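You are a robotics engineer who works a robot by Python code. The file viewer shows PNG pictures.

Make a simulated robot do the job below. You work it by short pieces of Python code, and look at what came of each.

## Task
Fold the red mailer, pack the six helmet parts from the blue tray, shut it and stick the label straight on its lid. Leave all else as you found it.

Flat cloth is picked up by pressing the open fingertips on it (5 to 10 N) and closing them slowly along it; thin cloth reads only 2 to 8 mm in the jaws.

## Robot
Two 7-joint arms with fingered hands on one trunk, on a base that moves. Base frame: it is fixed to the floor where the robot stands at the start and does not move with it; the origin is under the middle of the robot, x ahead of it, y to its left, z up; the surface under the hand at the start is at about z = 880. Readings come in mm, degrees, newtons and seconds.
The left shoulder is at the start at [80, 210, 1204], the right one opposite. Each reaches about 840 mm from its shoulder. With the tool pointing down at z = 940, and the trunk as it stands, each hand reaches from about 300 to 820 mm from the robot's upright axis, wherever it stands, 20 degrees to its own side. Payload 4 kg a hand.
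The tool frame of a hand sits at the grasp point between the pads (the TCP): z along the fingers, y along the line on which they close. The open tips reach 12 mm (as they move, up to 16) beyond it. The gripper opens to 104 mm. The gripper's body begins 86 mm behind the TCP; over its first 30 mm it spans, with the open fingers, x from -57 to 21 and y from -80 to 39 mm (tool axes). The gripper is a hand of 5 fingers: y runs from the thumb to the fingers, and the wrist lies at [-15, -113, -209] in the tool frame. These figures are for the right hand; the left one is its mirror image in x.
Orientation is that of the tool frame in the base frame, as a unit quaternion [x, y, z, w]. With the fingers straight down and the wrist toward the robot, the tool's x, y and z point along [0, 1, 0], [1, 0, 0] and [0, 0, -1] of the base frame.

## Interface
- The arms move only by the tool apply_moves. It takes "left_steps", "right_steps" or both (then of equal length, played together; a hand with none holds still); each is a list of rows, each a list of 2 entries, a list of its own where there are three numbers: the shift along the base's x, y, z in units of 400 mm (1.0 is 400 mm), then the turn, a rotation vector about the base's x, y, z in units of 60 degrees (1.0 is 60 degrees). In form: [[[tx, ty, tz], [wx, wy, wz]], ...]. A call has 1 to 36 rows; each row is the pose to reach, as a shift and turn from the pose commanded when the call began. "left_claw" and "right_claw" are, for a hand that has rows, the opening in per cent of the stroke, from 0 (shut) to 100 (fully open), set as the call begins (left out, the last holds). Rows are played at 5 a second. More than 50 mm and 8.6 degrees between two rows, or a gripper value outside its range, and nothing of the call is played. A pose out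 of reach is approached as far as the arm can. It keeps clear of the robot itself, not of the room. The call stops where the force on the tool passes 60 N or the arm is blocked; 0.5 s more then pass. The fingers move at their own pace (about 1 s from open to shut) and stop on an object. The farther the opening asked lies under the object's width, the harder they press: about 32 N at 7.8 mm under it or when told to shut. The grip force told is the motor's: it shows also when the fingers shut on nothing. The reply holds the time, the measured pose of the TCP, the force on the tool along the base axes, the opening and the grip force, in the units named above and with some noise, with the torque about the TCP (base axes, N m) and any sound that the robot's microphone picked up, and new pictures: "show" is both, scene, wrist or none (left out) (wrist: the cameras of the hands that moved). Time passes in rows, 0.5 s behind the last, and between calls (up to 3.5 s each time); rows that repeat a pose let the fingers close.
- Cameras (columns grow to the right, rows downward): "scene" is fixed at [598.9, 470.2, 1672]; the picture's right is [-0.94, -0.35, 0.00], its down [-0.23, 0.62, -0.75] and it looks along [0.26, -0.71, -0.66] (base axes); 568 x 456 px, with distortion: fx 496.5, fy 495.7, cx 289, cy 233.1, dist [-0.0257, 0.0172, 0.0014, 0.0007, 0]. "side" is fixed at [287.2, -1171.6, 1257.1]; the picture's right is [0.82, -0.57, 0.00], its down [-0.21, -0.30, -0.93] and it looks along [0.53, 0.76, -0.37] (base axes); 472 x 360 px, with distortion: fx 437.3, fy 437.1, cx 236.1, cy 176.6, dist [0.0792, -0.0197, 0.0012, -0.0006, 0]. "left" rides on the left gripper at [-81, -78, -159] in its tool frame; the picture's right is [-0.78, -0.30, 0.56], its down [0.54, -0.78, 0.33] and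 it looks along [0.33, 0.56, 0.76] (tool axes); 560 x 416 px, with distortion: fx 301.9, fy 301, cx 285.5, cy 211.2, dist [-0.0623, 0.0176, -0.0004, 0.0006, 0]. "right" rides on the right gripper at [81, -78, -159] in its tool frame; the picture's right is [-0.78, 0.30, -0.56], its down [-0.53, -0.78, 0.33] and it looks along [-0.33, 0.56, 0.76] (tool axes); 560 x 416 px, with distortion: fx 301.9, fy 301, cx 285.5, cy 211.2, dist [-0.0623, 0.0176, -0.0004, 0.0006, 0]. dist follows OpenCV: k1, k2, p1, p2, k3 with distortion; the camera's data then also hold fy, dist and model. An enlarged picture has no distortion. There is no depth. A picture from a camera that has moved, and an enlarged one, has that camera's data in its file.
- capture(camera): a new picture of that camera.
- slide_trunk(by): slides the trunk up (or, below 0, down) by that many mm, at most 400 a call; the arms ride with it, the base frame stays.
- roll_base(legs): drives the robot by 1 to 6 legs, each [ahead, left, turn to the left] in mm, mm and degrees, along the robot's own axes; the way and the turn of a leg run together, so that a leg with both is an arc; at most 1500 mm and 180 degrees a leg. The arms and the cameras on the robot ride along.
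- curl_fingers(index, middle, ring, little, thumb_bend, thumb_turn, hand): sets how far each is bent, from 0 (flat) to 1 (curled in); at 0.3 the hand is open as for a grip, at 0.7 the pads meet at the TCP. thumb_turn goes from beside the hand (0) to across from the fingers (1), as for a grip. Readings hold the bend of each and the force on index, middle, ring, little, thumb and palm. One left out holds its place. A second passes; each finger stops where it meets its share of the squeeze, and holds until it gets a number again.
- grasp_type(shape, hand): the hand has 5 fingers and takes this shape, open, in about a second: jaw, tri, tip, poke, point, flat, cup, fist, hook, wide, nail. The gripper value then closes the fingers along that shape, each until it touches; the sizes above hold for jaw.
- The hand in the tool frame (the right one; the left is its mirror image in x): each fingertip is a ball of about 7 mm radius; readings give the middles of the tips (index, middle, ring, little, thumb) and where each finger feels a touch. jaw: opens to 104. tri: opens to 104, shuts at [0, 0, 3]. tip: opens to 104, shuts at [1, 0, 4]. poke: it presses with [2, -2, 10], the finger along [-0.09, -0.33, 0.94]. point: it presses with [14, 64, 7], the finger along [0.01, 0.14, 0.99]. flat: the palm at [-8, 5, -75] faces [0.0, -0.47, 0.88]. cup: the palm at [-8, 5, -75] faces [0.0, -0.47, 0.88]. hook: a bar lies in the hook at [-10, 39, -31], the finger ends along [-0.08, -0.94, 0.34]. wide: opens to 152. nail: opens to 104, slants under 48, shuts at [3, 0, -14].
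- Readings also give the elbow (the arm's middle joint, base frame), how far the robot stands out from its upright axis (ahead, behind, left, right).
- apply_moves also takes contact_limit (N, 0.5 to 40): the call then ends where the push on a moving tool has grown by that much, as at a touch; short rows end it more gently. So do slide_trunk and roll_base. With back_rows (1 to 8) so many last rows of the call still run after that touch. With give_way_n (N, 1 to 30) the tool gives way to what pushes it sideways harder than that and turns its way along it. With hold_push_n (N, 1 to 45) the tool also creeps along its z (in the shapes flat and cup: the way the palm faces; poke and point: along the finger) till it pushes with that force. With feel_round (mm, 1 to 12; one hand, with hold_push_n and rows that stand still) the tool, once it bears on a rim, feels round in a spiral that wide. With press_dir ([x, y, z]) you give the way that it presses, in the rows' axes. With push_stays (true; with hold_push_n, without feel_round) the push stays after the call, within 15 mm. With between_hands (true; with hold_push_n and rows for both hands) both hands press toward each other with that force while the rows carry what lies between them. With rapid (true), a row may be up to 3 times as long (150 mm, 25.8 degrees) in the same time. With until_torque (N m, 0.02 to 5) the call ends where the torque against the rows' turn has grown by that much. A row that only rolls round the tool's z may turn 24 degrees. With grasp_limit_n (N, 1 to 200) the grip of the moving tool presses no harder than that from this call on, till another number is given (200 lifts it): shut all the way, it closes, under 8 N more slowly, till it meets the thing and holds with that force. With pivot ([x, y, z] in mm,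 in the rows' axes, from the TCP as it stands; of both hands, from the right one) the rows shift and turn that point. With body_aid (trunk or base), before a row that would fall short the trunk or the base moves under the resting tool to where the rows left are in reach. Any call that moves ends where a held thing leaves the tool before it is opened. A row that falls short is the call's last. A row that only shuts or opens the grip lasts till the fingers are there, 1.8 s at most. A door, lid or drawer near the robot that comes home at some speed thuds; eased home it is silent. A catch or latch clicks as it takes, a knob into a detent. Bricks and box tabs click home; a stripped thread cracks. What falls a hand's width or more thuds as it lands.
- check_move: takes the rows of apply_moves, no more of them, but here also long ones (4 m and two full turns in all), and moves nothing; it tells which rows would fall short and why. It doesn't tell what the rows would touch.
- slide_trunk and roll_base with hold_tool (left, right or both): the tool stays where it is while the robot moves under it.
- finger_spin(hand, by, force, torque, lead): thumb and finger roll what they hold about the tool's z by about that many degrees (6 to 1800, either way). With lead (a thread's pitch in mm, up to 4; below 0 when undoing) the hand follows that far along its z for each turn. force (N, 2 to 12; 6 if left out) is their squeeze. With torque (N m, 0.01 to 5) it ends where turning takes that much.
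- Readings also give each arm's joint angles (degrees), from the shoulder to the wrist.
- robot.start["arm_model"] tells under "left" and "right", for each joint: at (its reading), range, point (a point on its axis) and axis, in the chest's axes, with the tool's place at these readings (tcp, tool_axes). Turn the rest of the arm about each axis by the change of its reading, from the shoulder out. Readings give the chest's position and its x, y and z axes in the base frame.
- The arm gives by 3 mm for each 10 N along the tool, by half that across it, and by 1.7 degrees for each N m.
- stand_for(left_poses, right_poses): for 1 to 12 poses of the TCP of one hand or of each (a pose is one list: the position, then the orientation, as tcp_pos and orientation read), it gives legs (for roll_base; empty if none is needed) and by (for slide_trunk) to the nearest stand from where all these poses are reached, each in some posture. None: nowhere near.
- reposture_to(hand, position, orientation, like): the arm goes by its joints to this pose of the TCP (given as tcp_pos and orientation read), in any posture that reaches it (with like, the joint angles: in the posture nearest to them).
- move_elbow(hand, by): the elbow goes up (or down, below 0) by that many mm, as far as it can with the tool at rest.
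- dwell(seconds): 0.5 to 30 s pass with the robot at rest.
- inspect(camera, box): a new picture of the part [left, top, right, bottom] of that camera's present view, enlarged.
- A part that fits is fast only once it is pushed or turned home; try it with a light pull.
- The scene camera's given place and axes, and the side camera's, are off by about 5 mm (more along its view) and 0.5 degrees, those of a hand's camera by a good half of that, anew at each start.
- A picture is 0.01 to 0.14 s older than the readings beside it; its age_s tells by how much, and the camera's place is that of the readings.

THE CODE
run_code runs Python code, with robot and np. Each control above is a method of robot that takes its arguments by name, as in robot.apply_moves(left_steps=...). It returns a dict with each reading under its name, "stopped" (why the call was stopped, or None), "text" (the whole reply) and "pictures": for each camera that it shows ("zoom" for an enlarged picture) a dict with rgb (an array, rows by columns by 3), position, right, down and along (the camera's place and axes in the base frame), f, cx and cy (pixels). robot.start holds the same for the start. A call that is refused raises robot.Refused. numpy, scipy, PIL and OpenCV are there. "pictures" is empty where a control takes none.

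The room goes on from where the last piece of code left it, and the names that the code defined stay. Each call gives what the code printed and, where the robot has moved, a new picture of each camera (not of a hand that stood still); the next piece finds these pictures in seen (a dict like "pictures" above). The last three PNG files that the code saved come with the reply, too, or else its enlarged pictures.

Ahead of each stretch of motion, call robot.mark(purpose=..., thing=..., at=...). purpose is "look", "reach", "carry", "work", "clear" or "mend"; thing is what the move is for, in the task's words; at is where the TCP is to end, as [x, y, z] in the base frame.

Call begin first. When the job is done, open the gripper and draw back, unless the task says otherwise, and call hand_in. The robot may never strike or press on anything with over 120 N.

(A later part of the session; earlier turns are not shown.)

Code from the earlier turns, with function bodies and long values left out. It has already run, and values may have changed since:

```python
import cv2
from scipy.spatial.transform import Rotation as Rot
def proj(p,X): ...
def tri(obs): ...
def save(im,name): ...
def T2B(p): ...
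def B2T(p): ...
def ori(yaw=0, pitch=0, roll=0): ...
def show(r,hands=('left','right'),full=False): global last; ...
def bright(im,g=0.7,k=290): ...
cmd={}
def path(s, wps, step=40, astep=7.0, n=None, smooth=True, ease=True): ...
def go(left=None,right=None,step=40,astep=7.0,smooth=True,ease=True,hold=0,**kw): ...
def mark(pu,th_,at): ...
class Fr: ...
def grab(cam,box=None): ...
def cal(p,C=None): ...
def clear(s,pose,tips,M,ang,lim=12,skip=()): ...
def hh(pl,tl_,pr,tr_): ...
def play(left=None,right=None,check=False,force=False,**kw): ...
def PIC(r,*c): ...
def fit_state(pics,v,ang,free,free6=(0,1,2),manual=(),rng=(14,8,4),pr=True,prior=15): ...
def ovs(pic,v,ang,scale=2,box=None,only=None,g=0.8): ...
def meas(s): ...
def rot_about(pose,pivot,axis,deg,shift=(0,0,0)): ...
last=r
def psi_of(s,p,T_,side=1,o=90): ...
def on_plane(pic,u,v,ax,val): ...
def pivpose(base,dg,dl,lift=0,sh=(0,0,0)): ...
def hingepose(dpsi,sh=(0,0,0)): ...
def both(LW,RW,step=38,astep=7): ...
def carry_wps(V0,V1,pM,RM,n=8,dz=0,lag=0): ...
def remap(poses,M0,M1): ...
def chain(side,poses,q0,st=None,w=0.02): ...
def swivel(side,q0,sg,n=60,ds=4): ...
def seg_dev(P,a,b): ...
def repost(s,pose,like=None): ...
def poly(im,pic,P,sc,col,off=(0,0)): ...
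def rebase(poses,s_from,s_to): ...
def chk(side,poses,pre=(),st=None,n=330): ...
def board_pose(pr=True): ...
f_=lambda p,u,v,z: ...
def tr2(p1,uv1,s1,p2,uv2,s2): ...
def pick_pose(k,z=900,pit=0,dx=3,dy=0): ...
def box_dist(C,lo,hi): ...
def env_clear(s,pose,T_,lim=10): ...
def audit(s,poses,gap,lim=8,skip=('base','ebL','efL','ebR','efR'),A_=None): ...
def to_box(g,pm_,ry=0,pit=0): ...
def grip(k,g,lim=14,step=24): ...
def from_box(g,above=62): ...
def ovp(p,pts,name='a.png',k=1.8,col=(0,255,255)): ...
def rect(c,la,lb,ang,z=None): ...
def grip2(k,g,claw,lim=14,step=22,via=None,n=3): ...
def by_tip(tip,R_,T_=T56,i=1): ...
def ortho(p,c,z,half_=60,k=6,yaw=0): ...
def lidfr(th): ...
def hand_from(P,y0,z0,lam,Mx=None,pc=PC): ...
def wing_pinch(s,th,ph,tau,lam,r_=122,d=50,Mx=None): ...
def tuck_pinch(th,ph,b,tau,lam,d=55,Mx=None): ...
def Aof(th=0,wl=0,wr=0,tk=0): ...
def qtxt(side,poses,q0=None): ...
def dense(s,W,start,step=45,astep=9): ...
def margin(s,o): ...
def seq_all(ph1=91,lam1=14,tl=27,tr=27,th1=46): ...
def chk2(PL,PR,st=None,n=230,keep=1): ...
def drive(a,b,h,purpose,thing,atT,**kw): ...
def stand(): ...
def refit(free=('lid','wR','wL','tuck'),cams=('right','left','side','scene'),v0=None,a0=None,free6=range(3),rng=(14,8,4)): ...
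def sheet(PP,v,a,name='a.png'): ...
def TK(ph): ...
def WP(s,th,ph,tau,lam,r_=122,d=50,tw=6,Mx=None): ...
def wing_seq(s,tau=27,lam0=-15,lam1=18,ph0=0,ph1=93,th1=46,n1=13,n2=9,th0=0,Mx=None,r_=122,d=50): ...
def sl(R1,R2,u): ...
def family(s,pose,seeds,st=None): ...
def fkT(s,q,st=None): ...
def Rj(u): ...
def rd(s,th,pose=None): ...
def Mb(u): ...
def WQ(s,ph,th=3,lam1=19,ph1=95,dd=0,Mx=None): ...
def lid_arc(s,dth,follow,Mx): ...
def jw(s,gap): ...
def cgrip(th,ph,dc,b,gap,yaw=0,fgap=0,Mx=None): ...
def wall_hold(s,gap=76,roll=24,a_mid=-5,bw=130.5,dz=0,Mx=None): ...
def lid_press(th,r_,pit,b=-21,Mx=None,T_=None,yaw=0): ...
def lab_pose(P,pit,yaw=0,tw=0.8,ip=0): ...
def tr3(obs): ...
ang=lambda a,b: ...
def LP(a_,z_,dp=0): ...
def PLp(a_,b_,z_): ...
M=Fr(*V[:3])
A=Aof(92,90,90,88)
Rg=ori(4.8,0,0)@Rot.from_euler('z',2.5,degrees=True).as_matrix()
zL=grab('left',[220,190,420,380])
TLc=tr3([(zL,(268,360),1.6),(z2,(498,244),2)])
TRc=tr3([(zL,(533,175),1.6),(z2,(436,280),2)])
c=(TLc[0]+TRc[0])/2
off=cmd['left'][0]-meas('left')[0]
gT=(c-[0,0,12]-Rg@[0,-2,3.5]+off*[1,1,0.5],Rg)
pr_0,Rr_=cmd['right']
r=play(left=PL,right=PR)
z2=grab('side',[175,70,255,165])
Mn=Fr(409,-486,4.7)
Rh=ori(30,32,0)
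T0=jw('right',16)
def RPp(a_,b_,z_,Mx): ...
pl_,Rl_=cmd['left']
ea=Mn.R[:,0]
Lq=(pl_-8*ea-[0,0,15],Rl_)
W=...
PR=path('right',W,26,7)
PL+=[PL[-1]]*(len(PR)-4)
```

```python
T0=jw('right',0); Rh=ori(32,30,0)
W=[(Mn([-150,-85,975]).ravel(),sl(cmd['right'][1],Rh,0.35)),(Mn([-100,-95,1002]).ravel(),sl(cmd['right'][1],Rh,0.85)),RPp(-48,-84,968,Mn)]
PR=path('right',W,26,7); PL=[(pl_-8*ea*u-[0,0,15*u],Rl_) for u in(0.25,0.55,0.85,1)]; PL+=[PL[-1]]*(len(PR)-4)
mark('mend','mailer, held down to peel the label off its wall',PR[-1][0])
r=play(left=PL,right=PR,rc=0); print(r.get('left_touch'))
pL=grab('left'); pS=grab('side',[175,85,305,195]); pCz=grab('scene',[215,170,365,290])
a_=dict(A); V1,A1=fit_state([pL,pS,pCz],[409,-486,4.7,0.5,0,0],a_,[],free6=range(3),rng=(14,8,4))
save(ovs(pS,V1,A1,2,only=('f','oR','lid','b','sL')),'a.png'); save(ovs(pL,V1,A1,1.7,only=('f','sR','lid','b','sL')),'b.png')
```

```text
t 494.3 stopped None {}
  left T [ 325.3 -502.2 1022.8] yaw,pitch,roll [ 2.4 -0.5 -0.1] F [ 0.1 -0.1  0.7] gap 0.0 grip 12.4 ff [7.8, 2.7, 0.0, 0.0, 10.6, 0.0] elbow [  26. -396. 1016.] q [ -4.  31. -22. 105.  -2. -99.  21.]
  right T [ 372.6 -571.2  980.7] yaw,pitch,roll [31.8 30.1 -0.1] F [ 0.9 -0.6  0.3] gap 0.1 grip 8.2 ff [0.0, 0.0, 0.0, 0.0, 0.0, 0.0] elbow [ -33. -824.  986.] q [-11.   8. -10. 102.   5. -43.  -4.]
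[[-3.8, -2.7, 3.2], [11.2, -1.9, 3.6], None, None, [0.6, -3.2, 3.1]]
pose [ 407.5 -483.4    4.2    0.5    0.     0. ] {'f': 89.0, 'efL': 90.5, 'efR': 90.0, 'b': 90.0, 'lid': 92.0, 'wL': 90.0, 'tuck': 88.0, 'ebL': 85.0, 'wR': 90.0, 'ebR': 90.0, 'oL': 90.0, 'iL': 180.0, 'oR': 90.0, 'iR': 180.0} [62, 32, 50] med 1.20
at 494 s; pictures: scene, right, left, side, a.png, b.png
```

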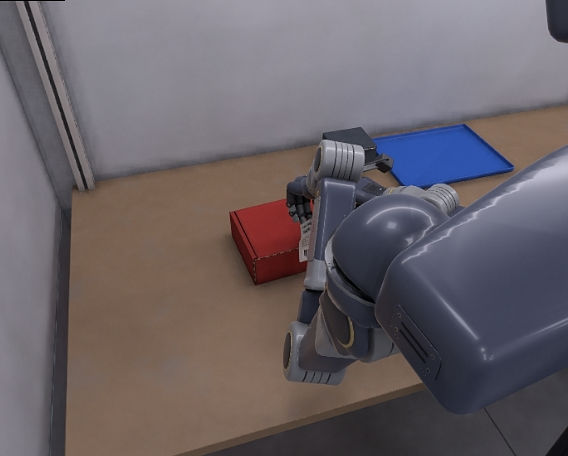

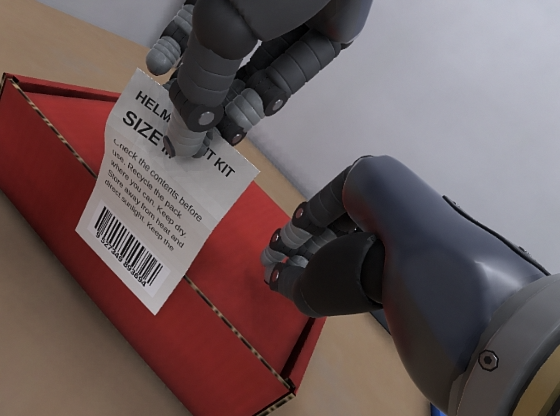

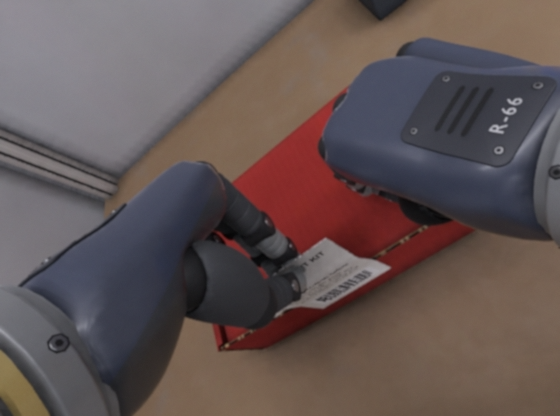

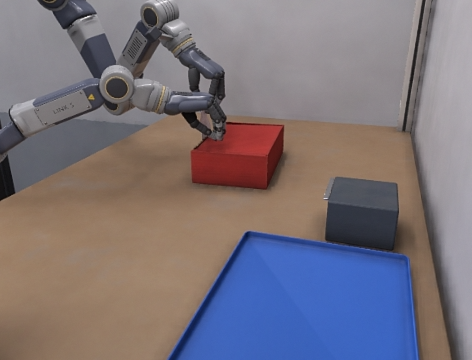

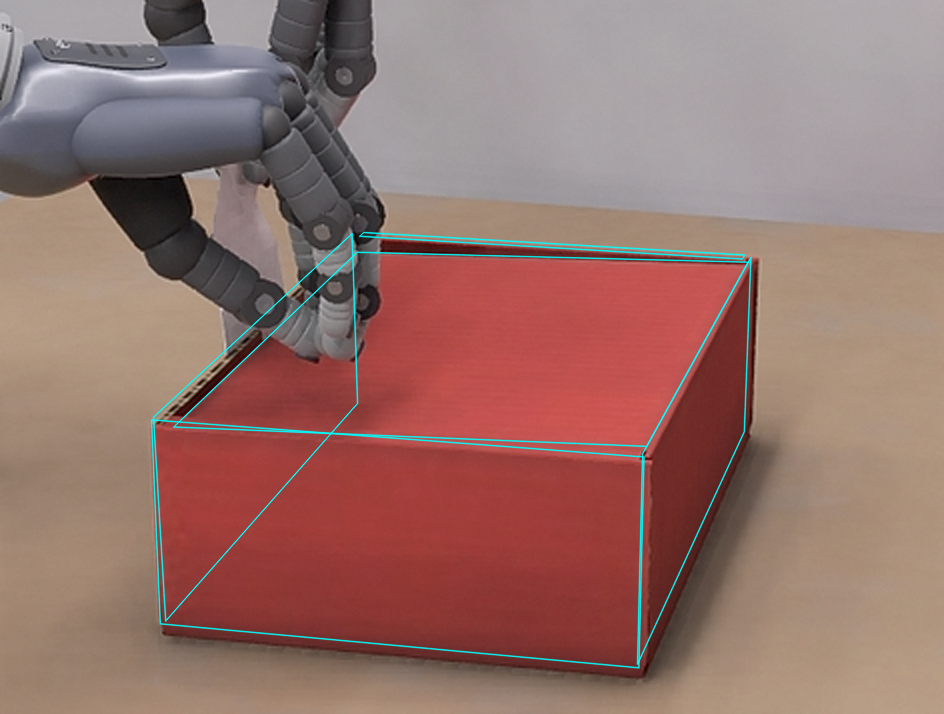

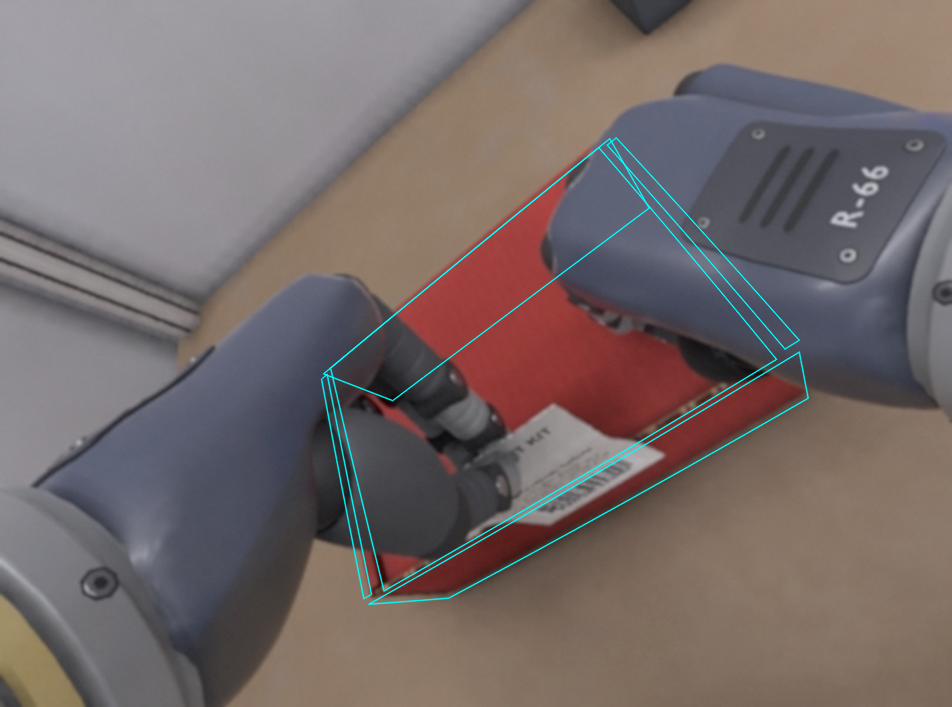

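```python
V=[409,-485,4.2,0.5,0,0]; M=Fr(*V[:3]); ea=M.R[:,0]
p,R_=cmd['right']
r=play(right=[(p-[0,0,8],R_),(p-[0,0,13],R_)],rc=0,grasp_limit_n=30,show='none')
r=play(right=[cmd['right']]*4,hold_push_n=20,press_dir=[0,0,-1],push_stays=True,show='none'); print(r.get('right_touch'))
pl_,Rl_=cmd['left']; P0=pl_+Rl_@[0,-2,3.5]; E=np.r_[P0[:2],957.]; r0=P0[2]-957; print(M.inv(P0),r0)
def peel(beta,ext,pit):
    Rq=Rot.from_rotvec(-M.R[:,1]*np.radians(pit)).as_matrix()@Rl_; return (E+(r0+ext)*(-np.sin(np.radians(beta))*ea+[0,0,np.cos(np.radians(beta))])-Rq@[0,-2,3.5],Rq)
PL=[peel(*x) for x in((12,0,3),(25,0,7),(38,1,10),(48,2,13))]
mark('mend','label, peeled off the wall',peel(52,24,14)[0])
r=play(left=PL,lc=0,grasp_limit_n=24,show='none')
PL=[peel(*x) for x in((50,6,14),(52,10,14),(53,14,14),(54,18,14),(55,22,14))]
r=play(left=PL,contact_limit=12); print(r.get('left_touch')); show(r,('right',))
save(cv2.resize(bright(grab('right')['rgb']),None,fx=1.8,fy=1.8,interpolation=cv2.INTER_CUBIC),'a.png')
```

```text
t 495.1 stopped None {}
  right T [ 374.2 -571.1  969.1] yaw,pitch,roll [31.8 30.2 -0.2] F [ 0.2 -0.2 -0.7] gap 0.1 grip 30.0 ff [0.1, 0.0, 0.0, 0.1, 0.1, 0.1] elbow [ -37. -826.  985.] q [-11.   7. -10. 100.   5. -40.  -4.]
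  off right [ 0.7  2.6 -5. ] ang 1.5
t 496.4 stopped None {}
  right T [ 373.3 -568.2  963.6] yaw,pitch,roll [31.9 31.5 -0.2] F [-2.6  2.4 17.3] gap 0.1 grip 29.8 ff [0.0, 23.6, 0.1, 0.1, 0.0, 0.0] elbow [ -42. -827.  982.] q [-11.   6. -10.  99.   6. -37.  -5.]
[None, [-13.9, 1.5, 7.1], None, None, None]
[ -84.2  -10.8 1018.4] 61.37245977670182
t 497.9 stopped None {}
  left T [ 276.5 -506.1 1003.7] yaw,pitch,roll [ 2.6 12.8  0.5] F [ 0.9 -0.8 -0.1] gap 0.0 grip 23.3 ff [13.1, 7.7, 0.0, 0.1, 20.4, 0.1] elbow [ -85. -401.  985.] q [ -2.   8. -28. 120. -16. -82.  22.]
t 500.1 stopped None {}
  left T [ 256.8 -507.5 1007. ] yaw,pitch,roll [ 2.5 13.8  0.6] F [ 0.2 -0.3 -0.1] gap 0.0 grip 24.3 ff [13.2, 7.6, 0.1, 0.1, 20.4, 0.1] elbow [-107. -401.  985.] q [ -3.   4. -29. 124. -19. -81.  22.]
[[-6.5, -0.7, 3.6], [11.2, -1.0, 3.3], None, None, [-0.3, -1.9, 2.7]]
t 500.1 stopped None {}
  right T [ 373.3 -573.1  963.4] yaw,pitch,roll [31.7 31.6 -0.4] F [-2.1  0.2 19.4] gap 0.1 grip 5.2 ff [0.0, 34.2, 0.1, 0.0, 0.0, 0.1] elbow [ -41. -828.  984.] q [-11.   6. -10.  99.   5. -37.  -5.]
at 500 s; pictures: scene, right, left, side, a.png
```

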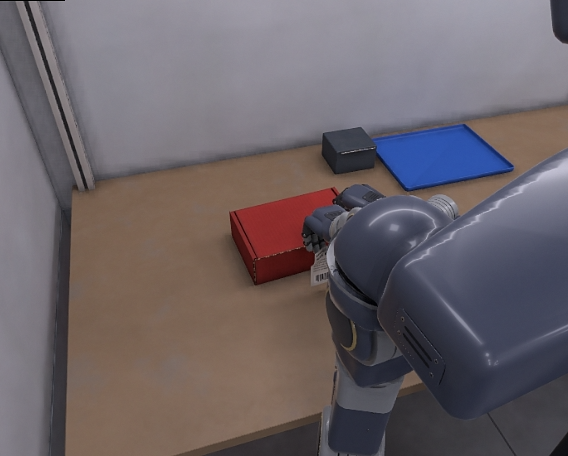

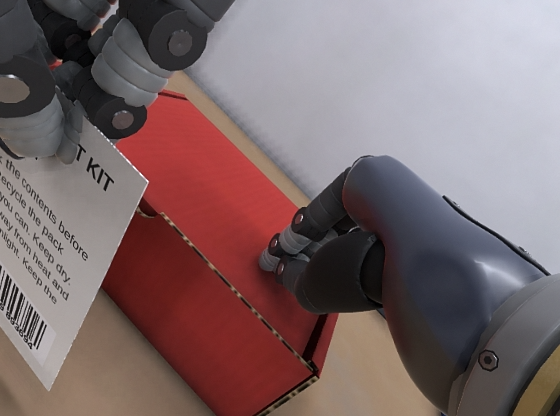

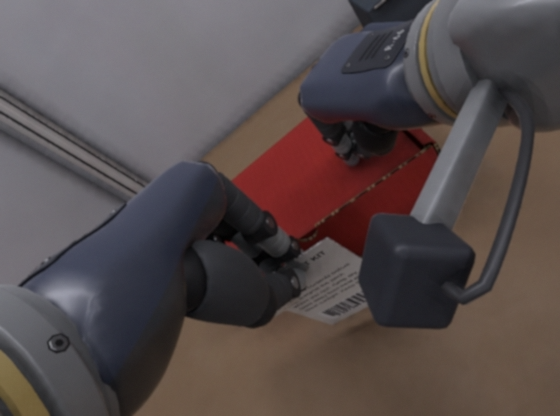

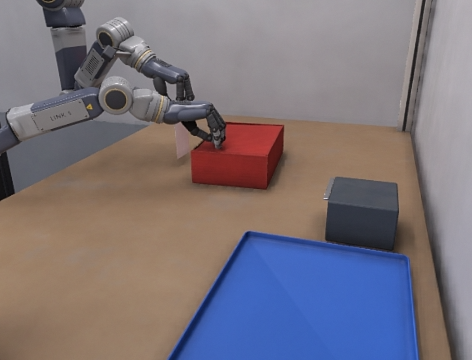

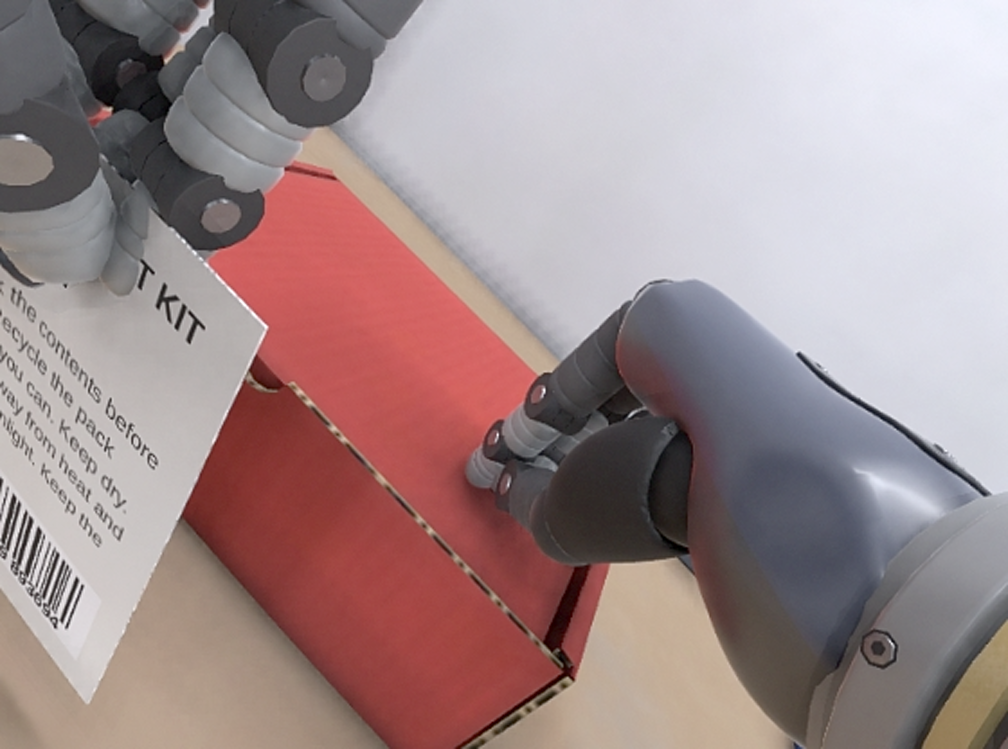

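```python
PCL=np.array([0,-1.5,3.5])
def LL(a_,z_,pit,b_=0,yaw=0,tw=2.0,ip=0):
    Rq=ori(V[2]+yaw,pit,0)@Rot.from_euler('z',tw,degrees=True).as_matrix()@Rot.from_euler('y',ip,degrees=True).as_matrix(); return (M([a_,b_,z_]).ravel()-Rq@PCL,Rq)
W=[LL(-140,1050,6,-6),LL(-95,1072,-8,-2),LL(-22,1060,-26)]
PL=path('left',W,26,6); TRn=np.array(last['right_fingertips'])
fin=[LL(0,1030,-27),LL(20,1005,-28),LL(30,992,-28)]
print(len(PL),[hh(q,jw('left',0),meas('right'),TRn) for q in PL[::2]+fin],chk('left',PL+fin))
o=chain('left',PL+fin,last['left_joint angles']); print(o[len(PL)-1][0].round(0),o[-1][0].round(0))
mark('carry','label',fin[-1][0])
r=play(left=PL,lc=0,grasp_limit_n=12); print(r.get('left_touch'))
pL=PIC(r,'left')[0]; pR=grab('right')
zl=grab('side',[175,70,305,170]); save(cv2.resize(zl['rgb'],None,fx=2,fy=2,interpolation=cv2.INTER_CUBIC),'a.png')
save(cv2.resize(bright(pR['rgb']),None,fx=2,fy=2,interpolation=cv2.INTER_CUBIC),'b.png')
save(cv2.resize(bright(pL['rgb']),None,fx=2,fy=2,interpolation=cv2.INTER_CUBIC),'c.png')
```

```text
10 ['th/cam 51', 'th/cam 74', 'idxT/palm 68', 'idxT/idx 63', 'idxT/idx 67', 'idxT/mid 73', 'thT/mid 79', 'thT/mid 84'] every row is in reach
[  -7.   61.  -12.   61.   11. -111.   14.] [ -8.  67. -12.  36.  11. -93.  11.]
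  off left [-1.9 -0.9 -3.7] ang 0.7
t 504.8 stopped None {}
  left T [ 388.1 -487.3 1058.8] yaw,pitch,roll [  2.3 -26.5  -0.5] F [ 0.5 -0.5  0. ] gap 0.0 grip 11.9 ff [8.0, 3.2, 0.0, 0.0, 11.7, 0.0] elbow [ 143. -398. 1127.] q [  -5.   62.  -17.   62.   15. -111.   17.]
[[-5.6, -5.2, 3.1], [12.4, -3.2, 1.8], None, None, [-0.5, -5.1, 2.9]]
at 505 s; pictures: scene, left, side, a.png, b.png, c.png
```

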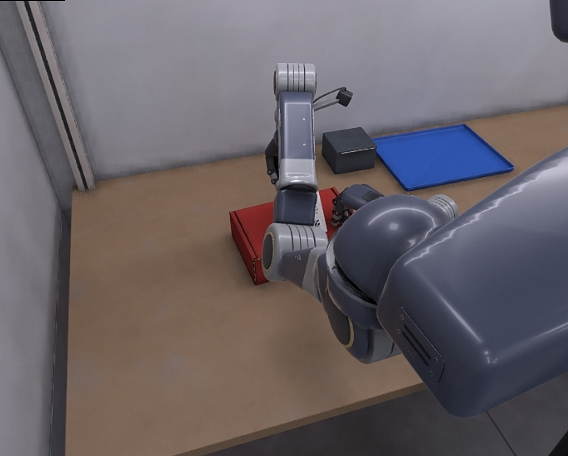

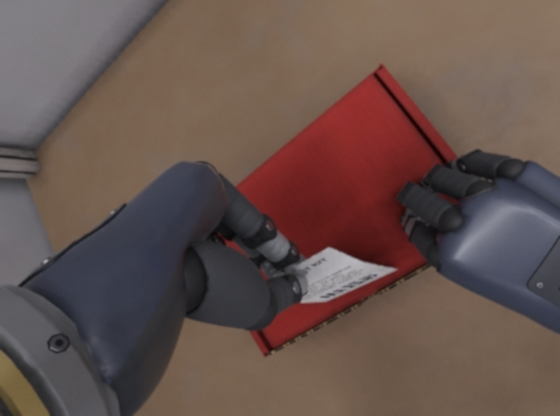

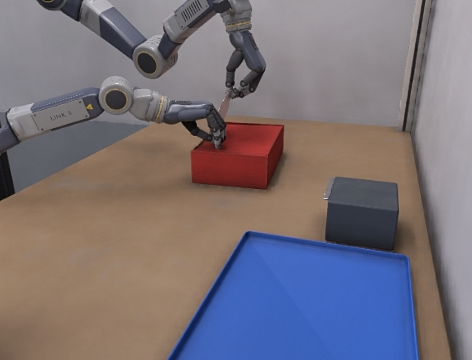

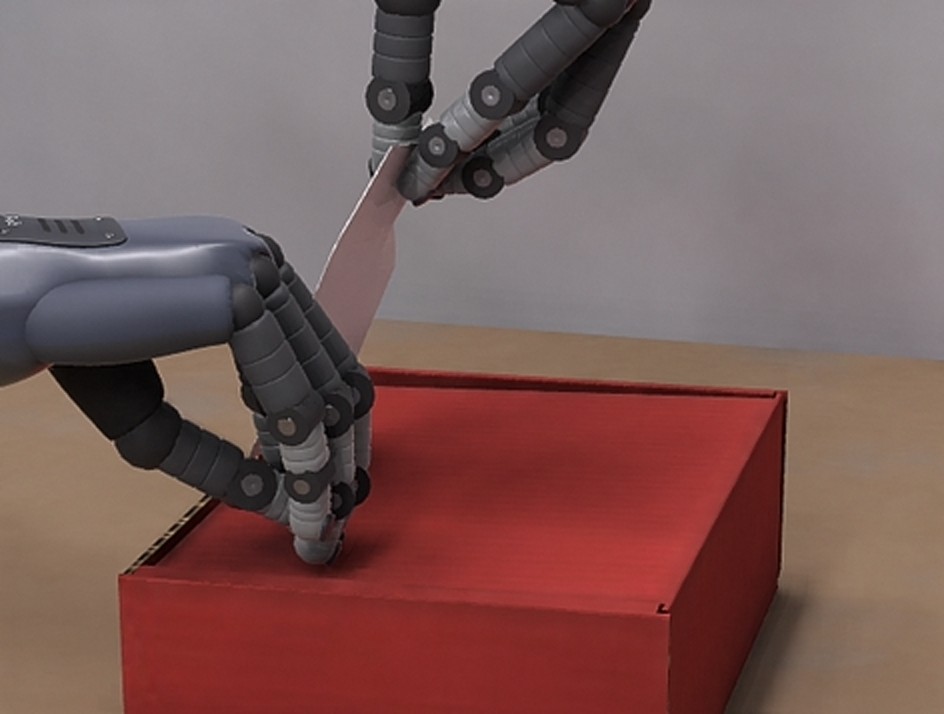

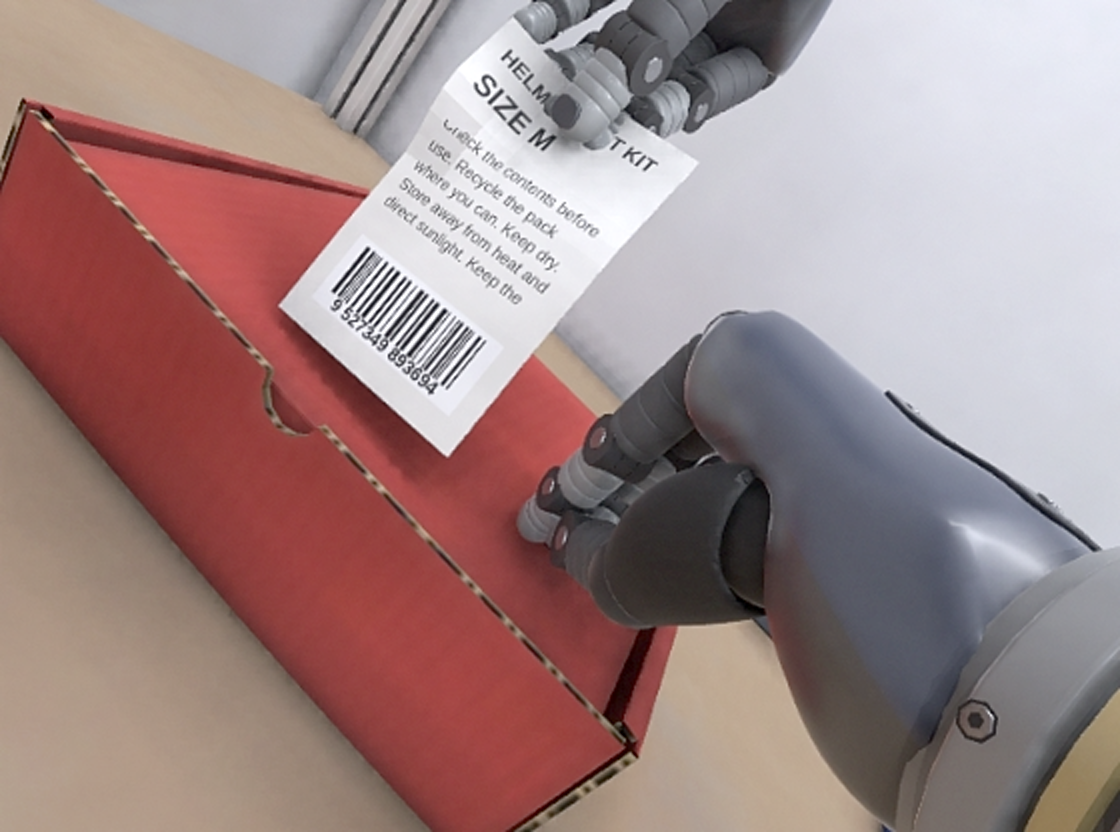

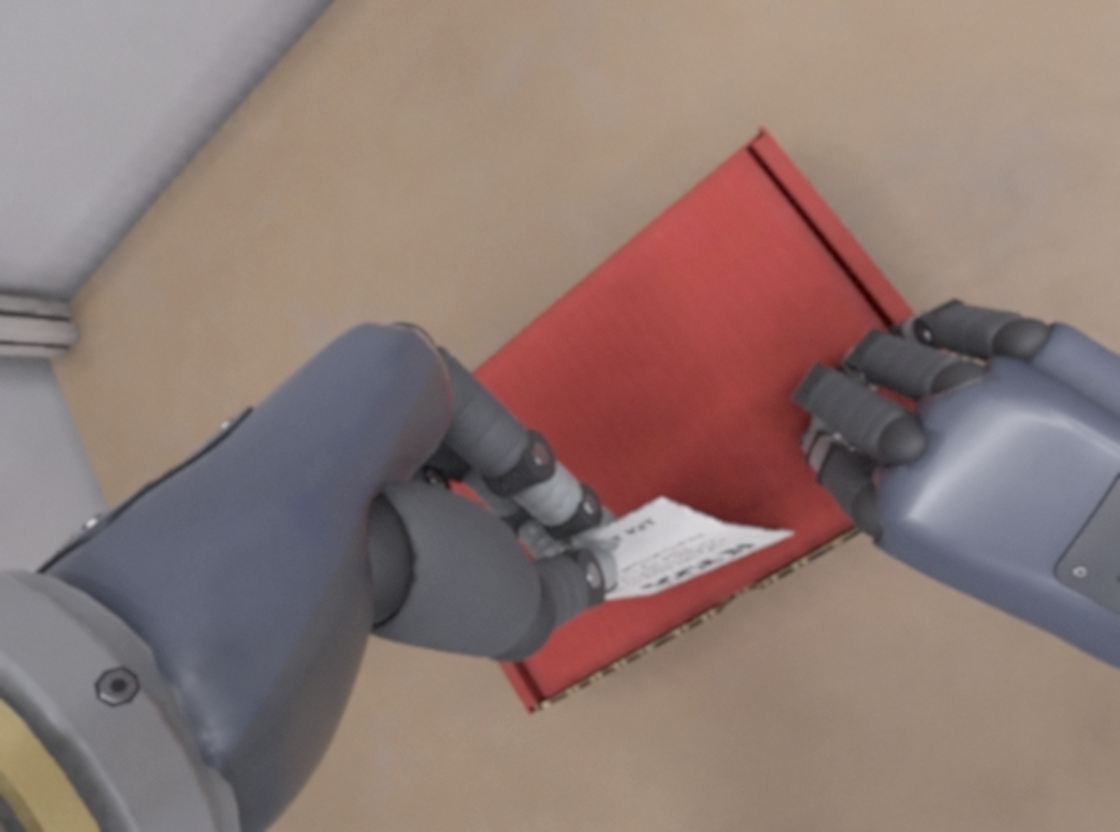

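```python
cmd['left']=PL[-1]
NL=tr3([(pR,(278,306),2),(pL,(644,597),2)]); NR=tr3([(pR,(449,457),2),(pL,(795,533),2)]); TRc=tr3([(pR,(698,162),2),(pL,(663,497),2),(zl,(389,147),2)])
FLb=tr3([(pR,(24,100),2),(pL,(531,712),2)]); FRb=tr3([(pR,(638,753),2),(zl,(119,575),2)]); BRb=tr3([(pL,(762,128),2),(zl,(670,613),2)])
for X in(NL,NR,TRc,FLb,FRb,BRb): print(M.inv(X[0]).round(1),X[1])
print('label',ang(NL[0],NR[0]),'front',ang(FLb[0],FRb[0]),'side',np.degrees(np.arctan2(*(BRb[0]-FRb[0])[[1,0]])))
p,R_=meas('left'); print(M.inv(p+R_@PCL),(cmd['left'][0]-p).round(1))
save(ortho(pL,M([0,0,0]).ravel(),956.5,140,3.2,yaw=V[2]),'b.png')
```

```text
[-58.9  32.1 956.7] [1.9 1.9]
[-66.7 -46.3 968.8] [0.9 0.9]
[ -22.5  -35.3 1073.3] [0.5 0.9 0.7]
[-82.9 126.3 955.3] [0.2 0.2]
[ -83.2 -138.8  958. ] [0.2 0.2]
[  87.8 -135.1  958.1] [0. 0.]
label -1.5209340836555412 front 4.134829543919311 side 5.427455751141356
[ -23.9   -0.7 1056.3] [1.9 0.9 3.7]
at 505 s; pictures: b.png
```

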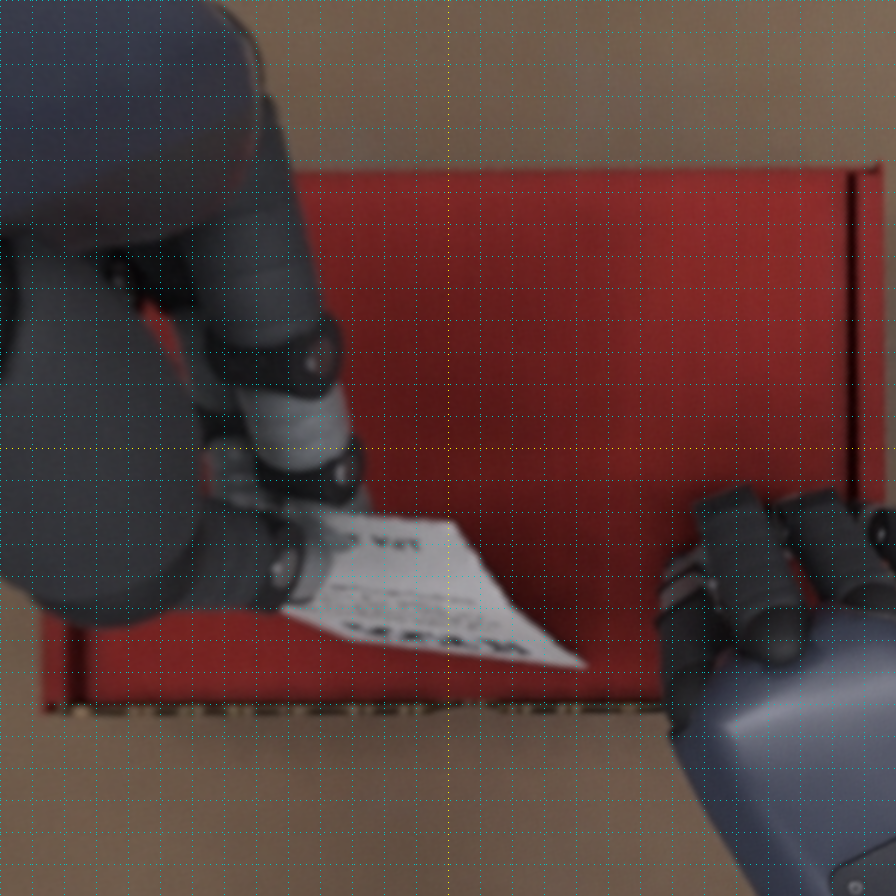

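```python
V=[411.5,-488.5,4.6,0.5,0,0]; M=Fr(*V[:3])
e_now=NL[0]-NR[0]; e_now/=np.linalg.norm(e_now); e_to=M.R[:,1]
ax=np.cross(e_now,e_to); dR=Rot.from_rotvec(ax/np.linalg.norm(ax)*np.arcsin(np.linalg.norm(ax))).as_matrix(); print(np.degrees(ax))
p,R_=meas('left'); cen=(dR@((NL[0]+NR[0])/2-(p+R_@PCL)))@M.R; print(cen); off=cmd['left'][0]-p
Rl=dR@cmd['left'][1]; bP=-cen[1]
def LP(a_,z_,dp=0,b_=None):
    Rn=Rot.from_rotvec(-M.R[:,1]*np.radians(dp)).as_matrix()@Rl; return (M([a_,bP if b_ is None else b_,z_]).ravel()-Rn@PCL+off*0.7,Rn)
q0=LP(-24,1055); W=[(0.5*(q0[0]+cmd['left'][0])+[0,0,1],sl(cmd['left'][1],q0[1],0.5)),q0]+[LP(a_-2.3,z_,dp) for a_,z_,dp in((-20,1047,0),(-9,1041,0),(2,1033,0),(14,1022,0),(24.5,1008,-1),(33,994,-2),(38.5,983,-2))]
print(clear('left',W[-1],np.array(last['left_fingertips']),M,A,20),[hh(q,jw('left',0),meas('right'),TRn) for q in W[::2]],chk('left',W))
mark('carry','label',W[-1][0])
r=play(left=W); print(r.get('left_touch'),M.inv(meas('left')[0]+meas('left')[1]@PCL))
if not r['stopped']: cmd['left']=W[-1]
pL=PIC(r,'left')[0]; pR=grab('right')
zl=grab('side',[175,85,305,185]); save(cv2.resize(zl['rgb'],None,fx=2,fy=2,interpolation=cv2.INTER_CUBIC),'a.png')
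save(ortho(pL,M([0,0,0]).ravel(),954.5,140,3.2,yaw=V[2]),'b.png'); save(ortho(pR,M([0,0,0]).ravel(),954.5,140,3.2,yaw=V[2]),'c.png')
```

```text
[8.7 0.7 6. ]
[-38.8   4.  -93.7]
[] ['idxT/idx 69', 'thT/idx 64', 'idxT/mid 71', 'thT/mid 75', 'th/mid 82'] every row is in reach
t 509.2 stopped None {}
  left T [ 448.7 -489.7  988. ] yaw,pitch,roll [  8.  -28.2   8.2] F [-1.3 -0.2  0.4] gap 0.0 grip 12.0 ff [7.2, 4.3, 0.0, 0.0, 11.5, 0.0] elbow [ 165. -427. 1167.] q [-12.  70. -20.  29.   9. -92.  21.]
[[-6.8, -3.7, 2.4], [9.4, -2.4, 2.7], None, None, [-1.1, -2.9, 3.0]] [ 34.   -4.  985.6]
at 509 s; pictures: scene, left, side, a.png, b.png, c.png
```

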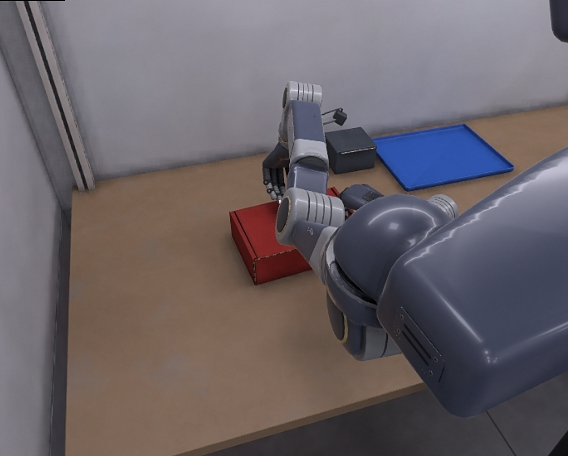

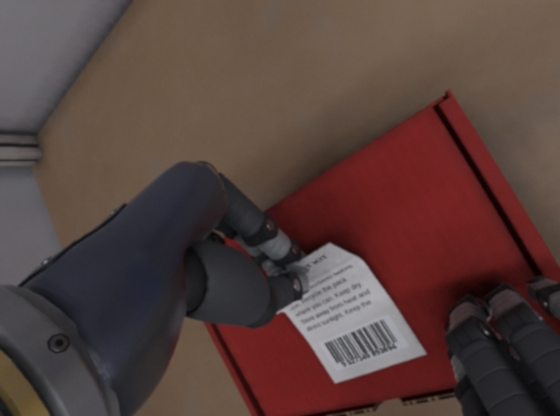

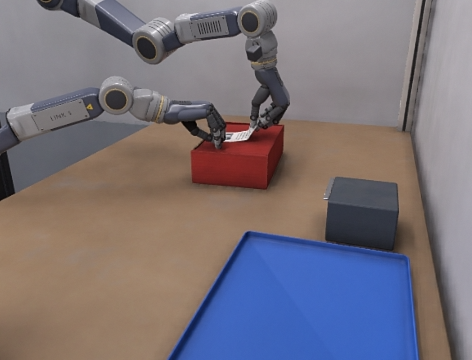

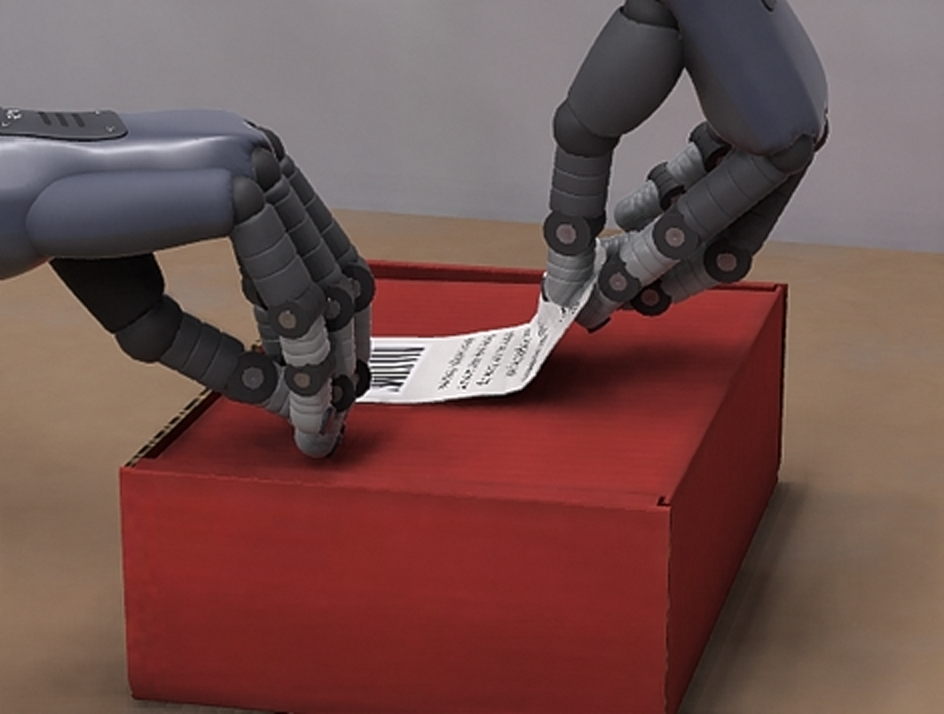

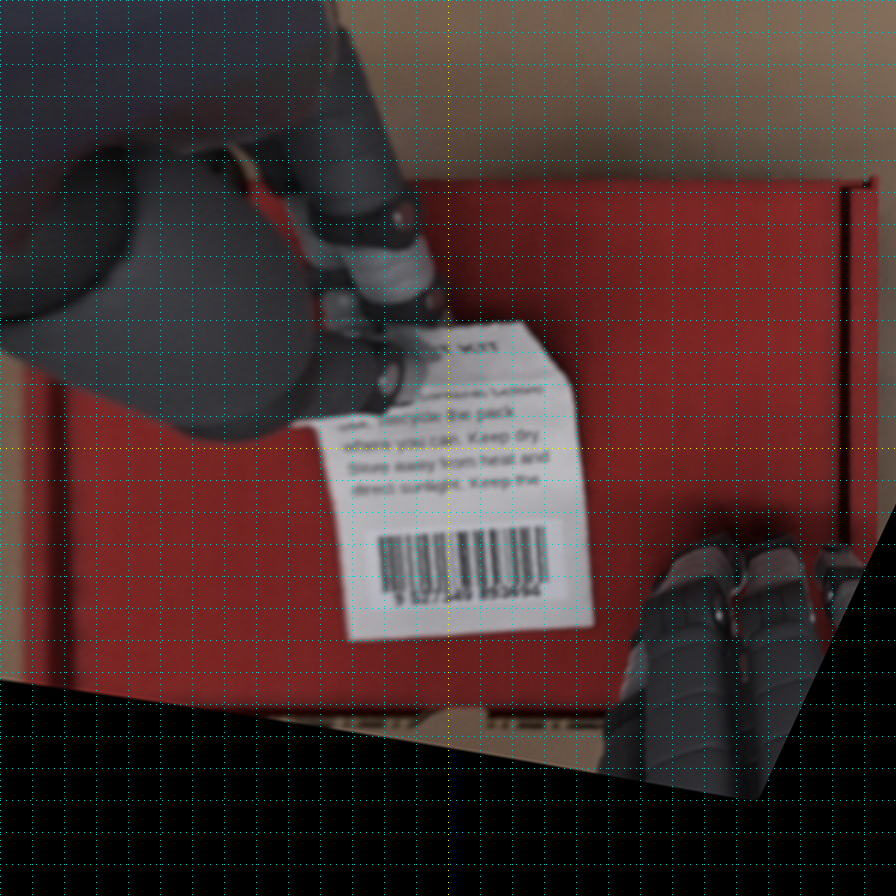

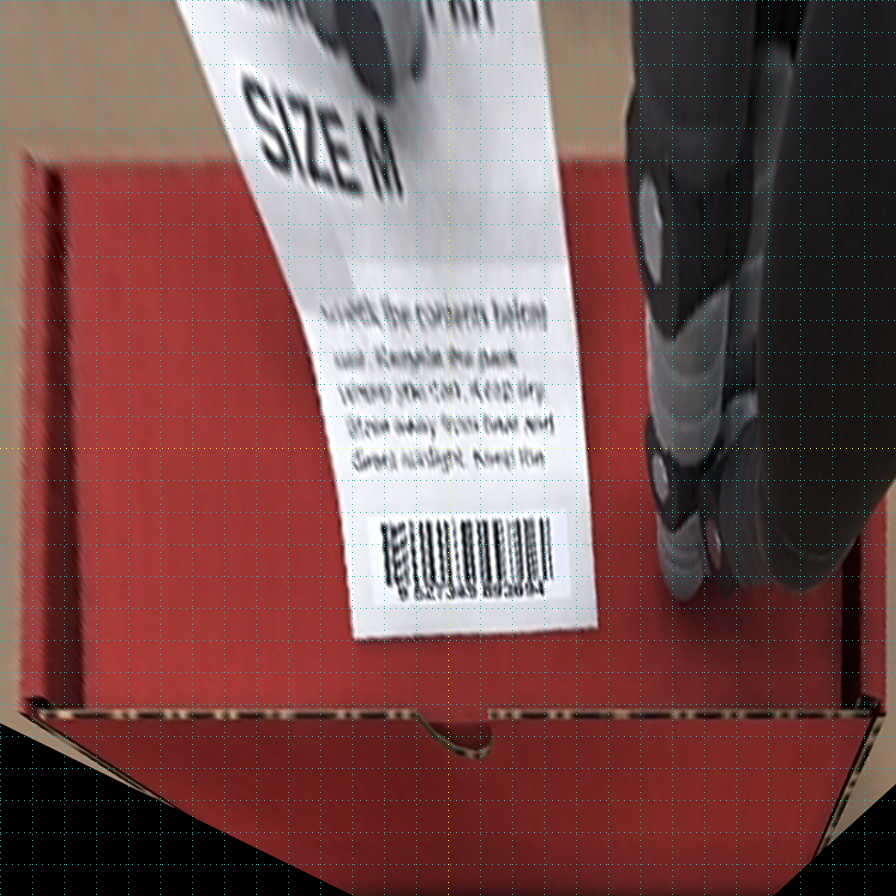

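```python
p,R_=cmd['left']; piv=p+R_@PCL
q=rot_about(cmd['left'],piv,[0,0,1],-3.2,shift=M.R@[3,0.5,-1.5])
mark('work','label',q[0])
r=play(left=[(0.5*(p+q[0]),sl(R_,q[1],0.5)),q])
if not r['stopped']: cmd['left']=q
pL=PIC(r,'left')[0]; pR=grab('right')
save(np.hstack([ortho(pL,M([-20,0,0]).ravel(),954.3,90,4.2,yaw=V[2]),ortho(pR,M([-20,0,0]).ravel(),954.3,90,4.2,yaw=V[2])]),'b.png')
```

```text
t 510.8 stopped None {}
  left T [ 452.9 -488.7  986. ] yaw,pitch,roll [  5.1 -28.3   8.1] F [-1.1 -0.1 -0.2] gap 0.0 grip 12.5 ff [6.8, 4.1, 0.0, 0.1, 11.5, 0.1] elbow [ 168. -431. 1171.] q [-12.  71. -21.  27.   9. -91.  18.]
at 511 s; pictures: scene, left, side, b.png
```

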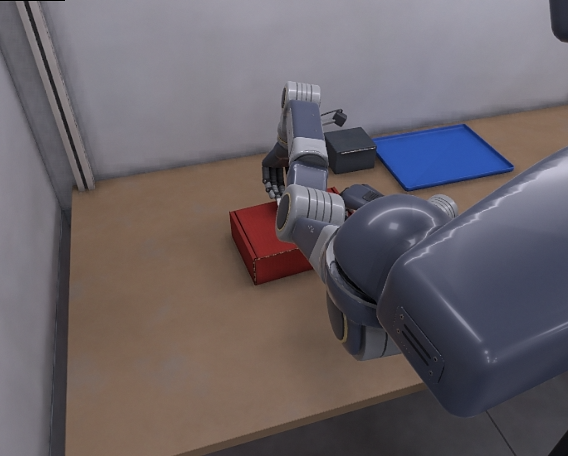

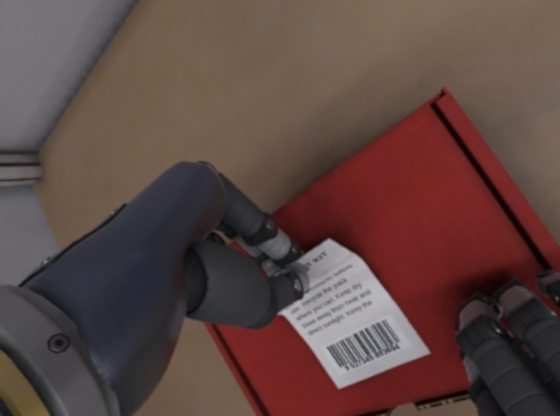

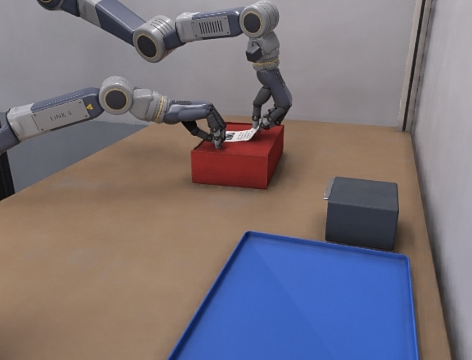

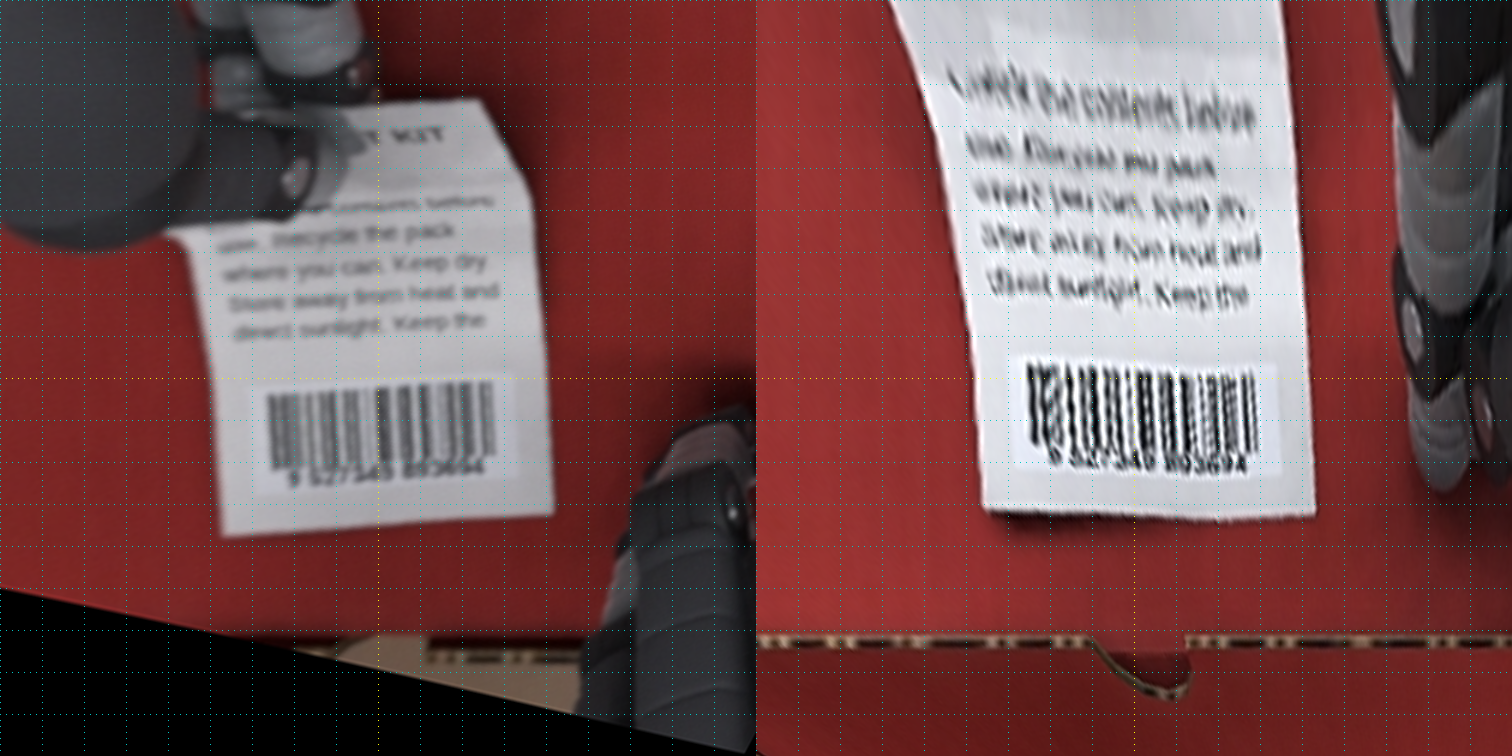

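```python
def tri_ortho(pts,c,z,half_,k,yaw):
    obs=[]
    for p_,(x,y) in pts:
        da=half_-(y+.5)/k; db=half_-(x+.5)/k; cy,sy=np.cos(np.radians(yaw)),np.sin(np.radians(yaw))
        uv=proj(cal(p_),T2B(np.array([[c[0]+da*cy-db*sy,c[1]+da*sy+db*cy,z]])))[0]; obs.append((cal(p_),uv[0],uv[1]))
    X,res_=tri(obs); return M.inv(B2T(X)).ravel().round(1),res_.round(1)
zLz=grab('left',[290,290,450,409]); zRz=grab('right',[120,110,290,240])
c_=M([-20,0,0]).ravel()
save(np.hstack([ortho(zLz,c_,954.3,60,6,yaw=V[2]),ortho(zRz,c_,954.3,60,6,yaw=V[2])]),'b.png')
for a,b in(((222,537),(227,508)),((553,513),(559,513)),((268,394),(272,365)),((494,381),(498,374))):
    print(tri_ortho([(pL,a),(pR,b)],c_,954.3,90,4.2,V[2]))
zl=grab('side',[205,105,285,165]); save(cv2.resize(zl['rgb'],None,fx=2,fy=2,interpolation=cv2.INTER_CUBIC),'a.png')
save(cv2.resize(zRz['rgb'],None,fx=1.8,fy=1.8,interpolation=cv2.INTER_CUBIC),'c.png')
```

```text
(array([-55.7,  33.4, 957.7]), array([0.9, 0.9]))
(array([-52.1, -42.5, 954.4]), array([0.7, 0.7]))
(array([-22.5,  23. , 957.5]), array([0.7, 0.7]))
(array([-20.5, -28.6, 955.2]), array([0.5, 0.5]))
at 515 s; pictures: b.png, a.png, c.png
```

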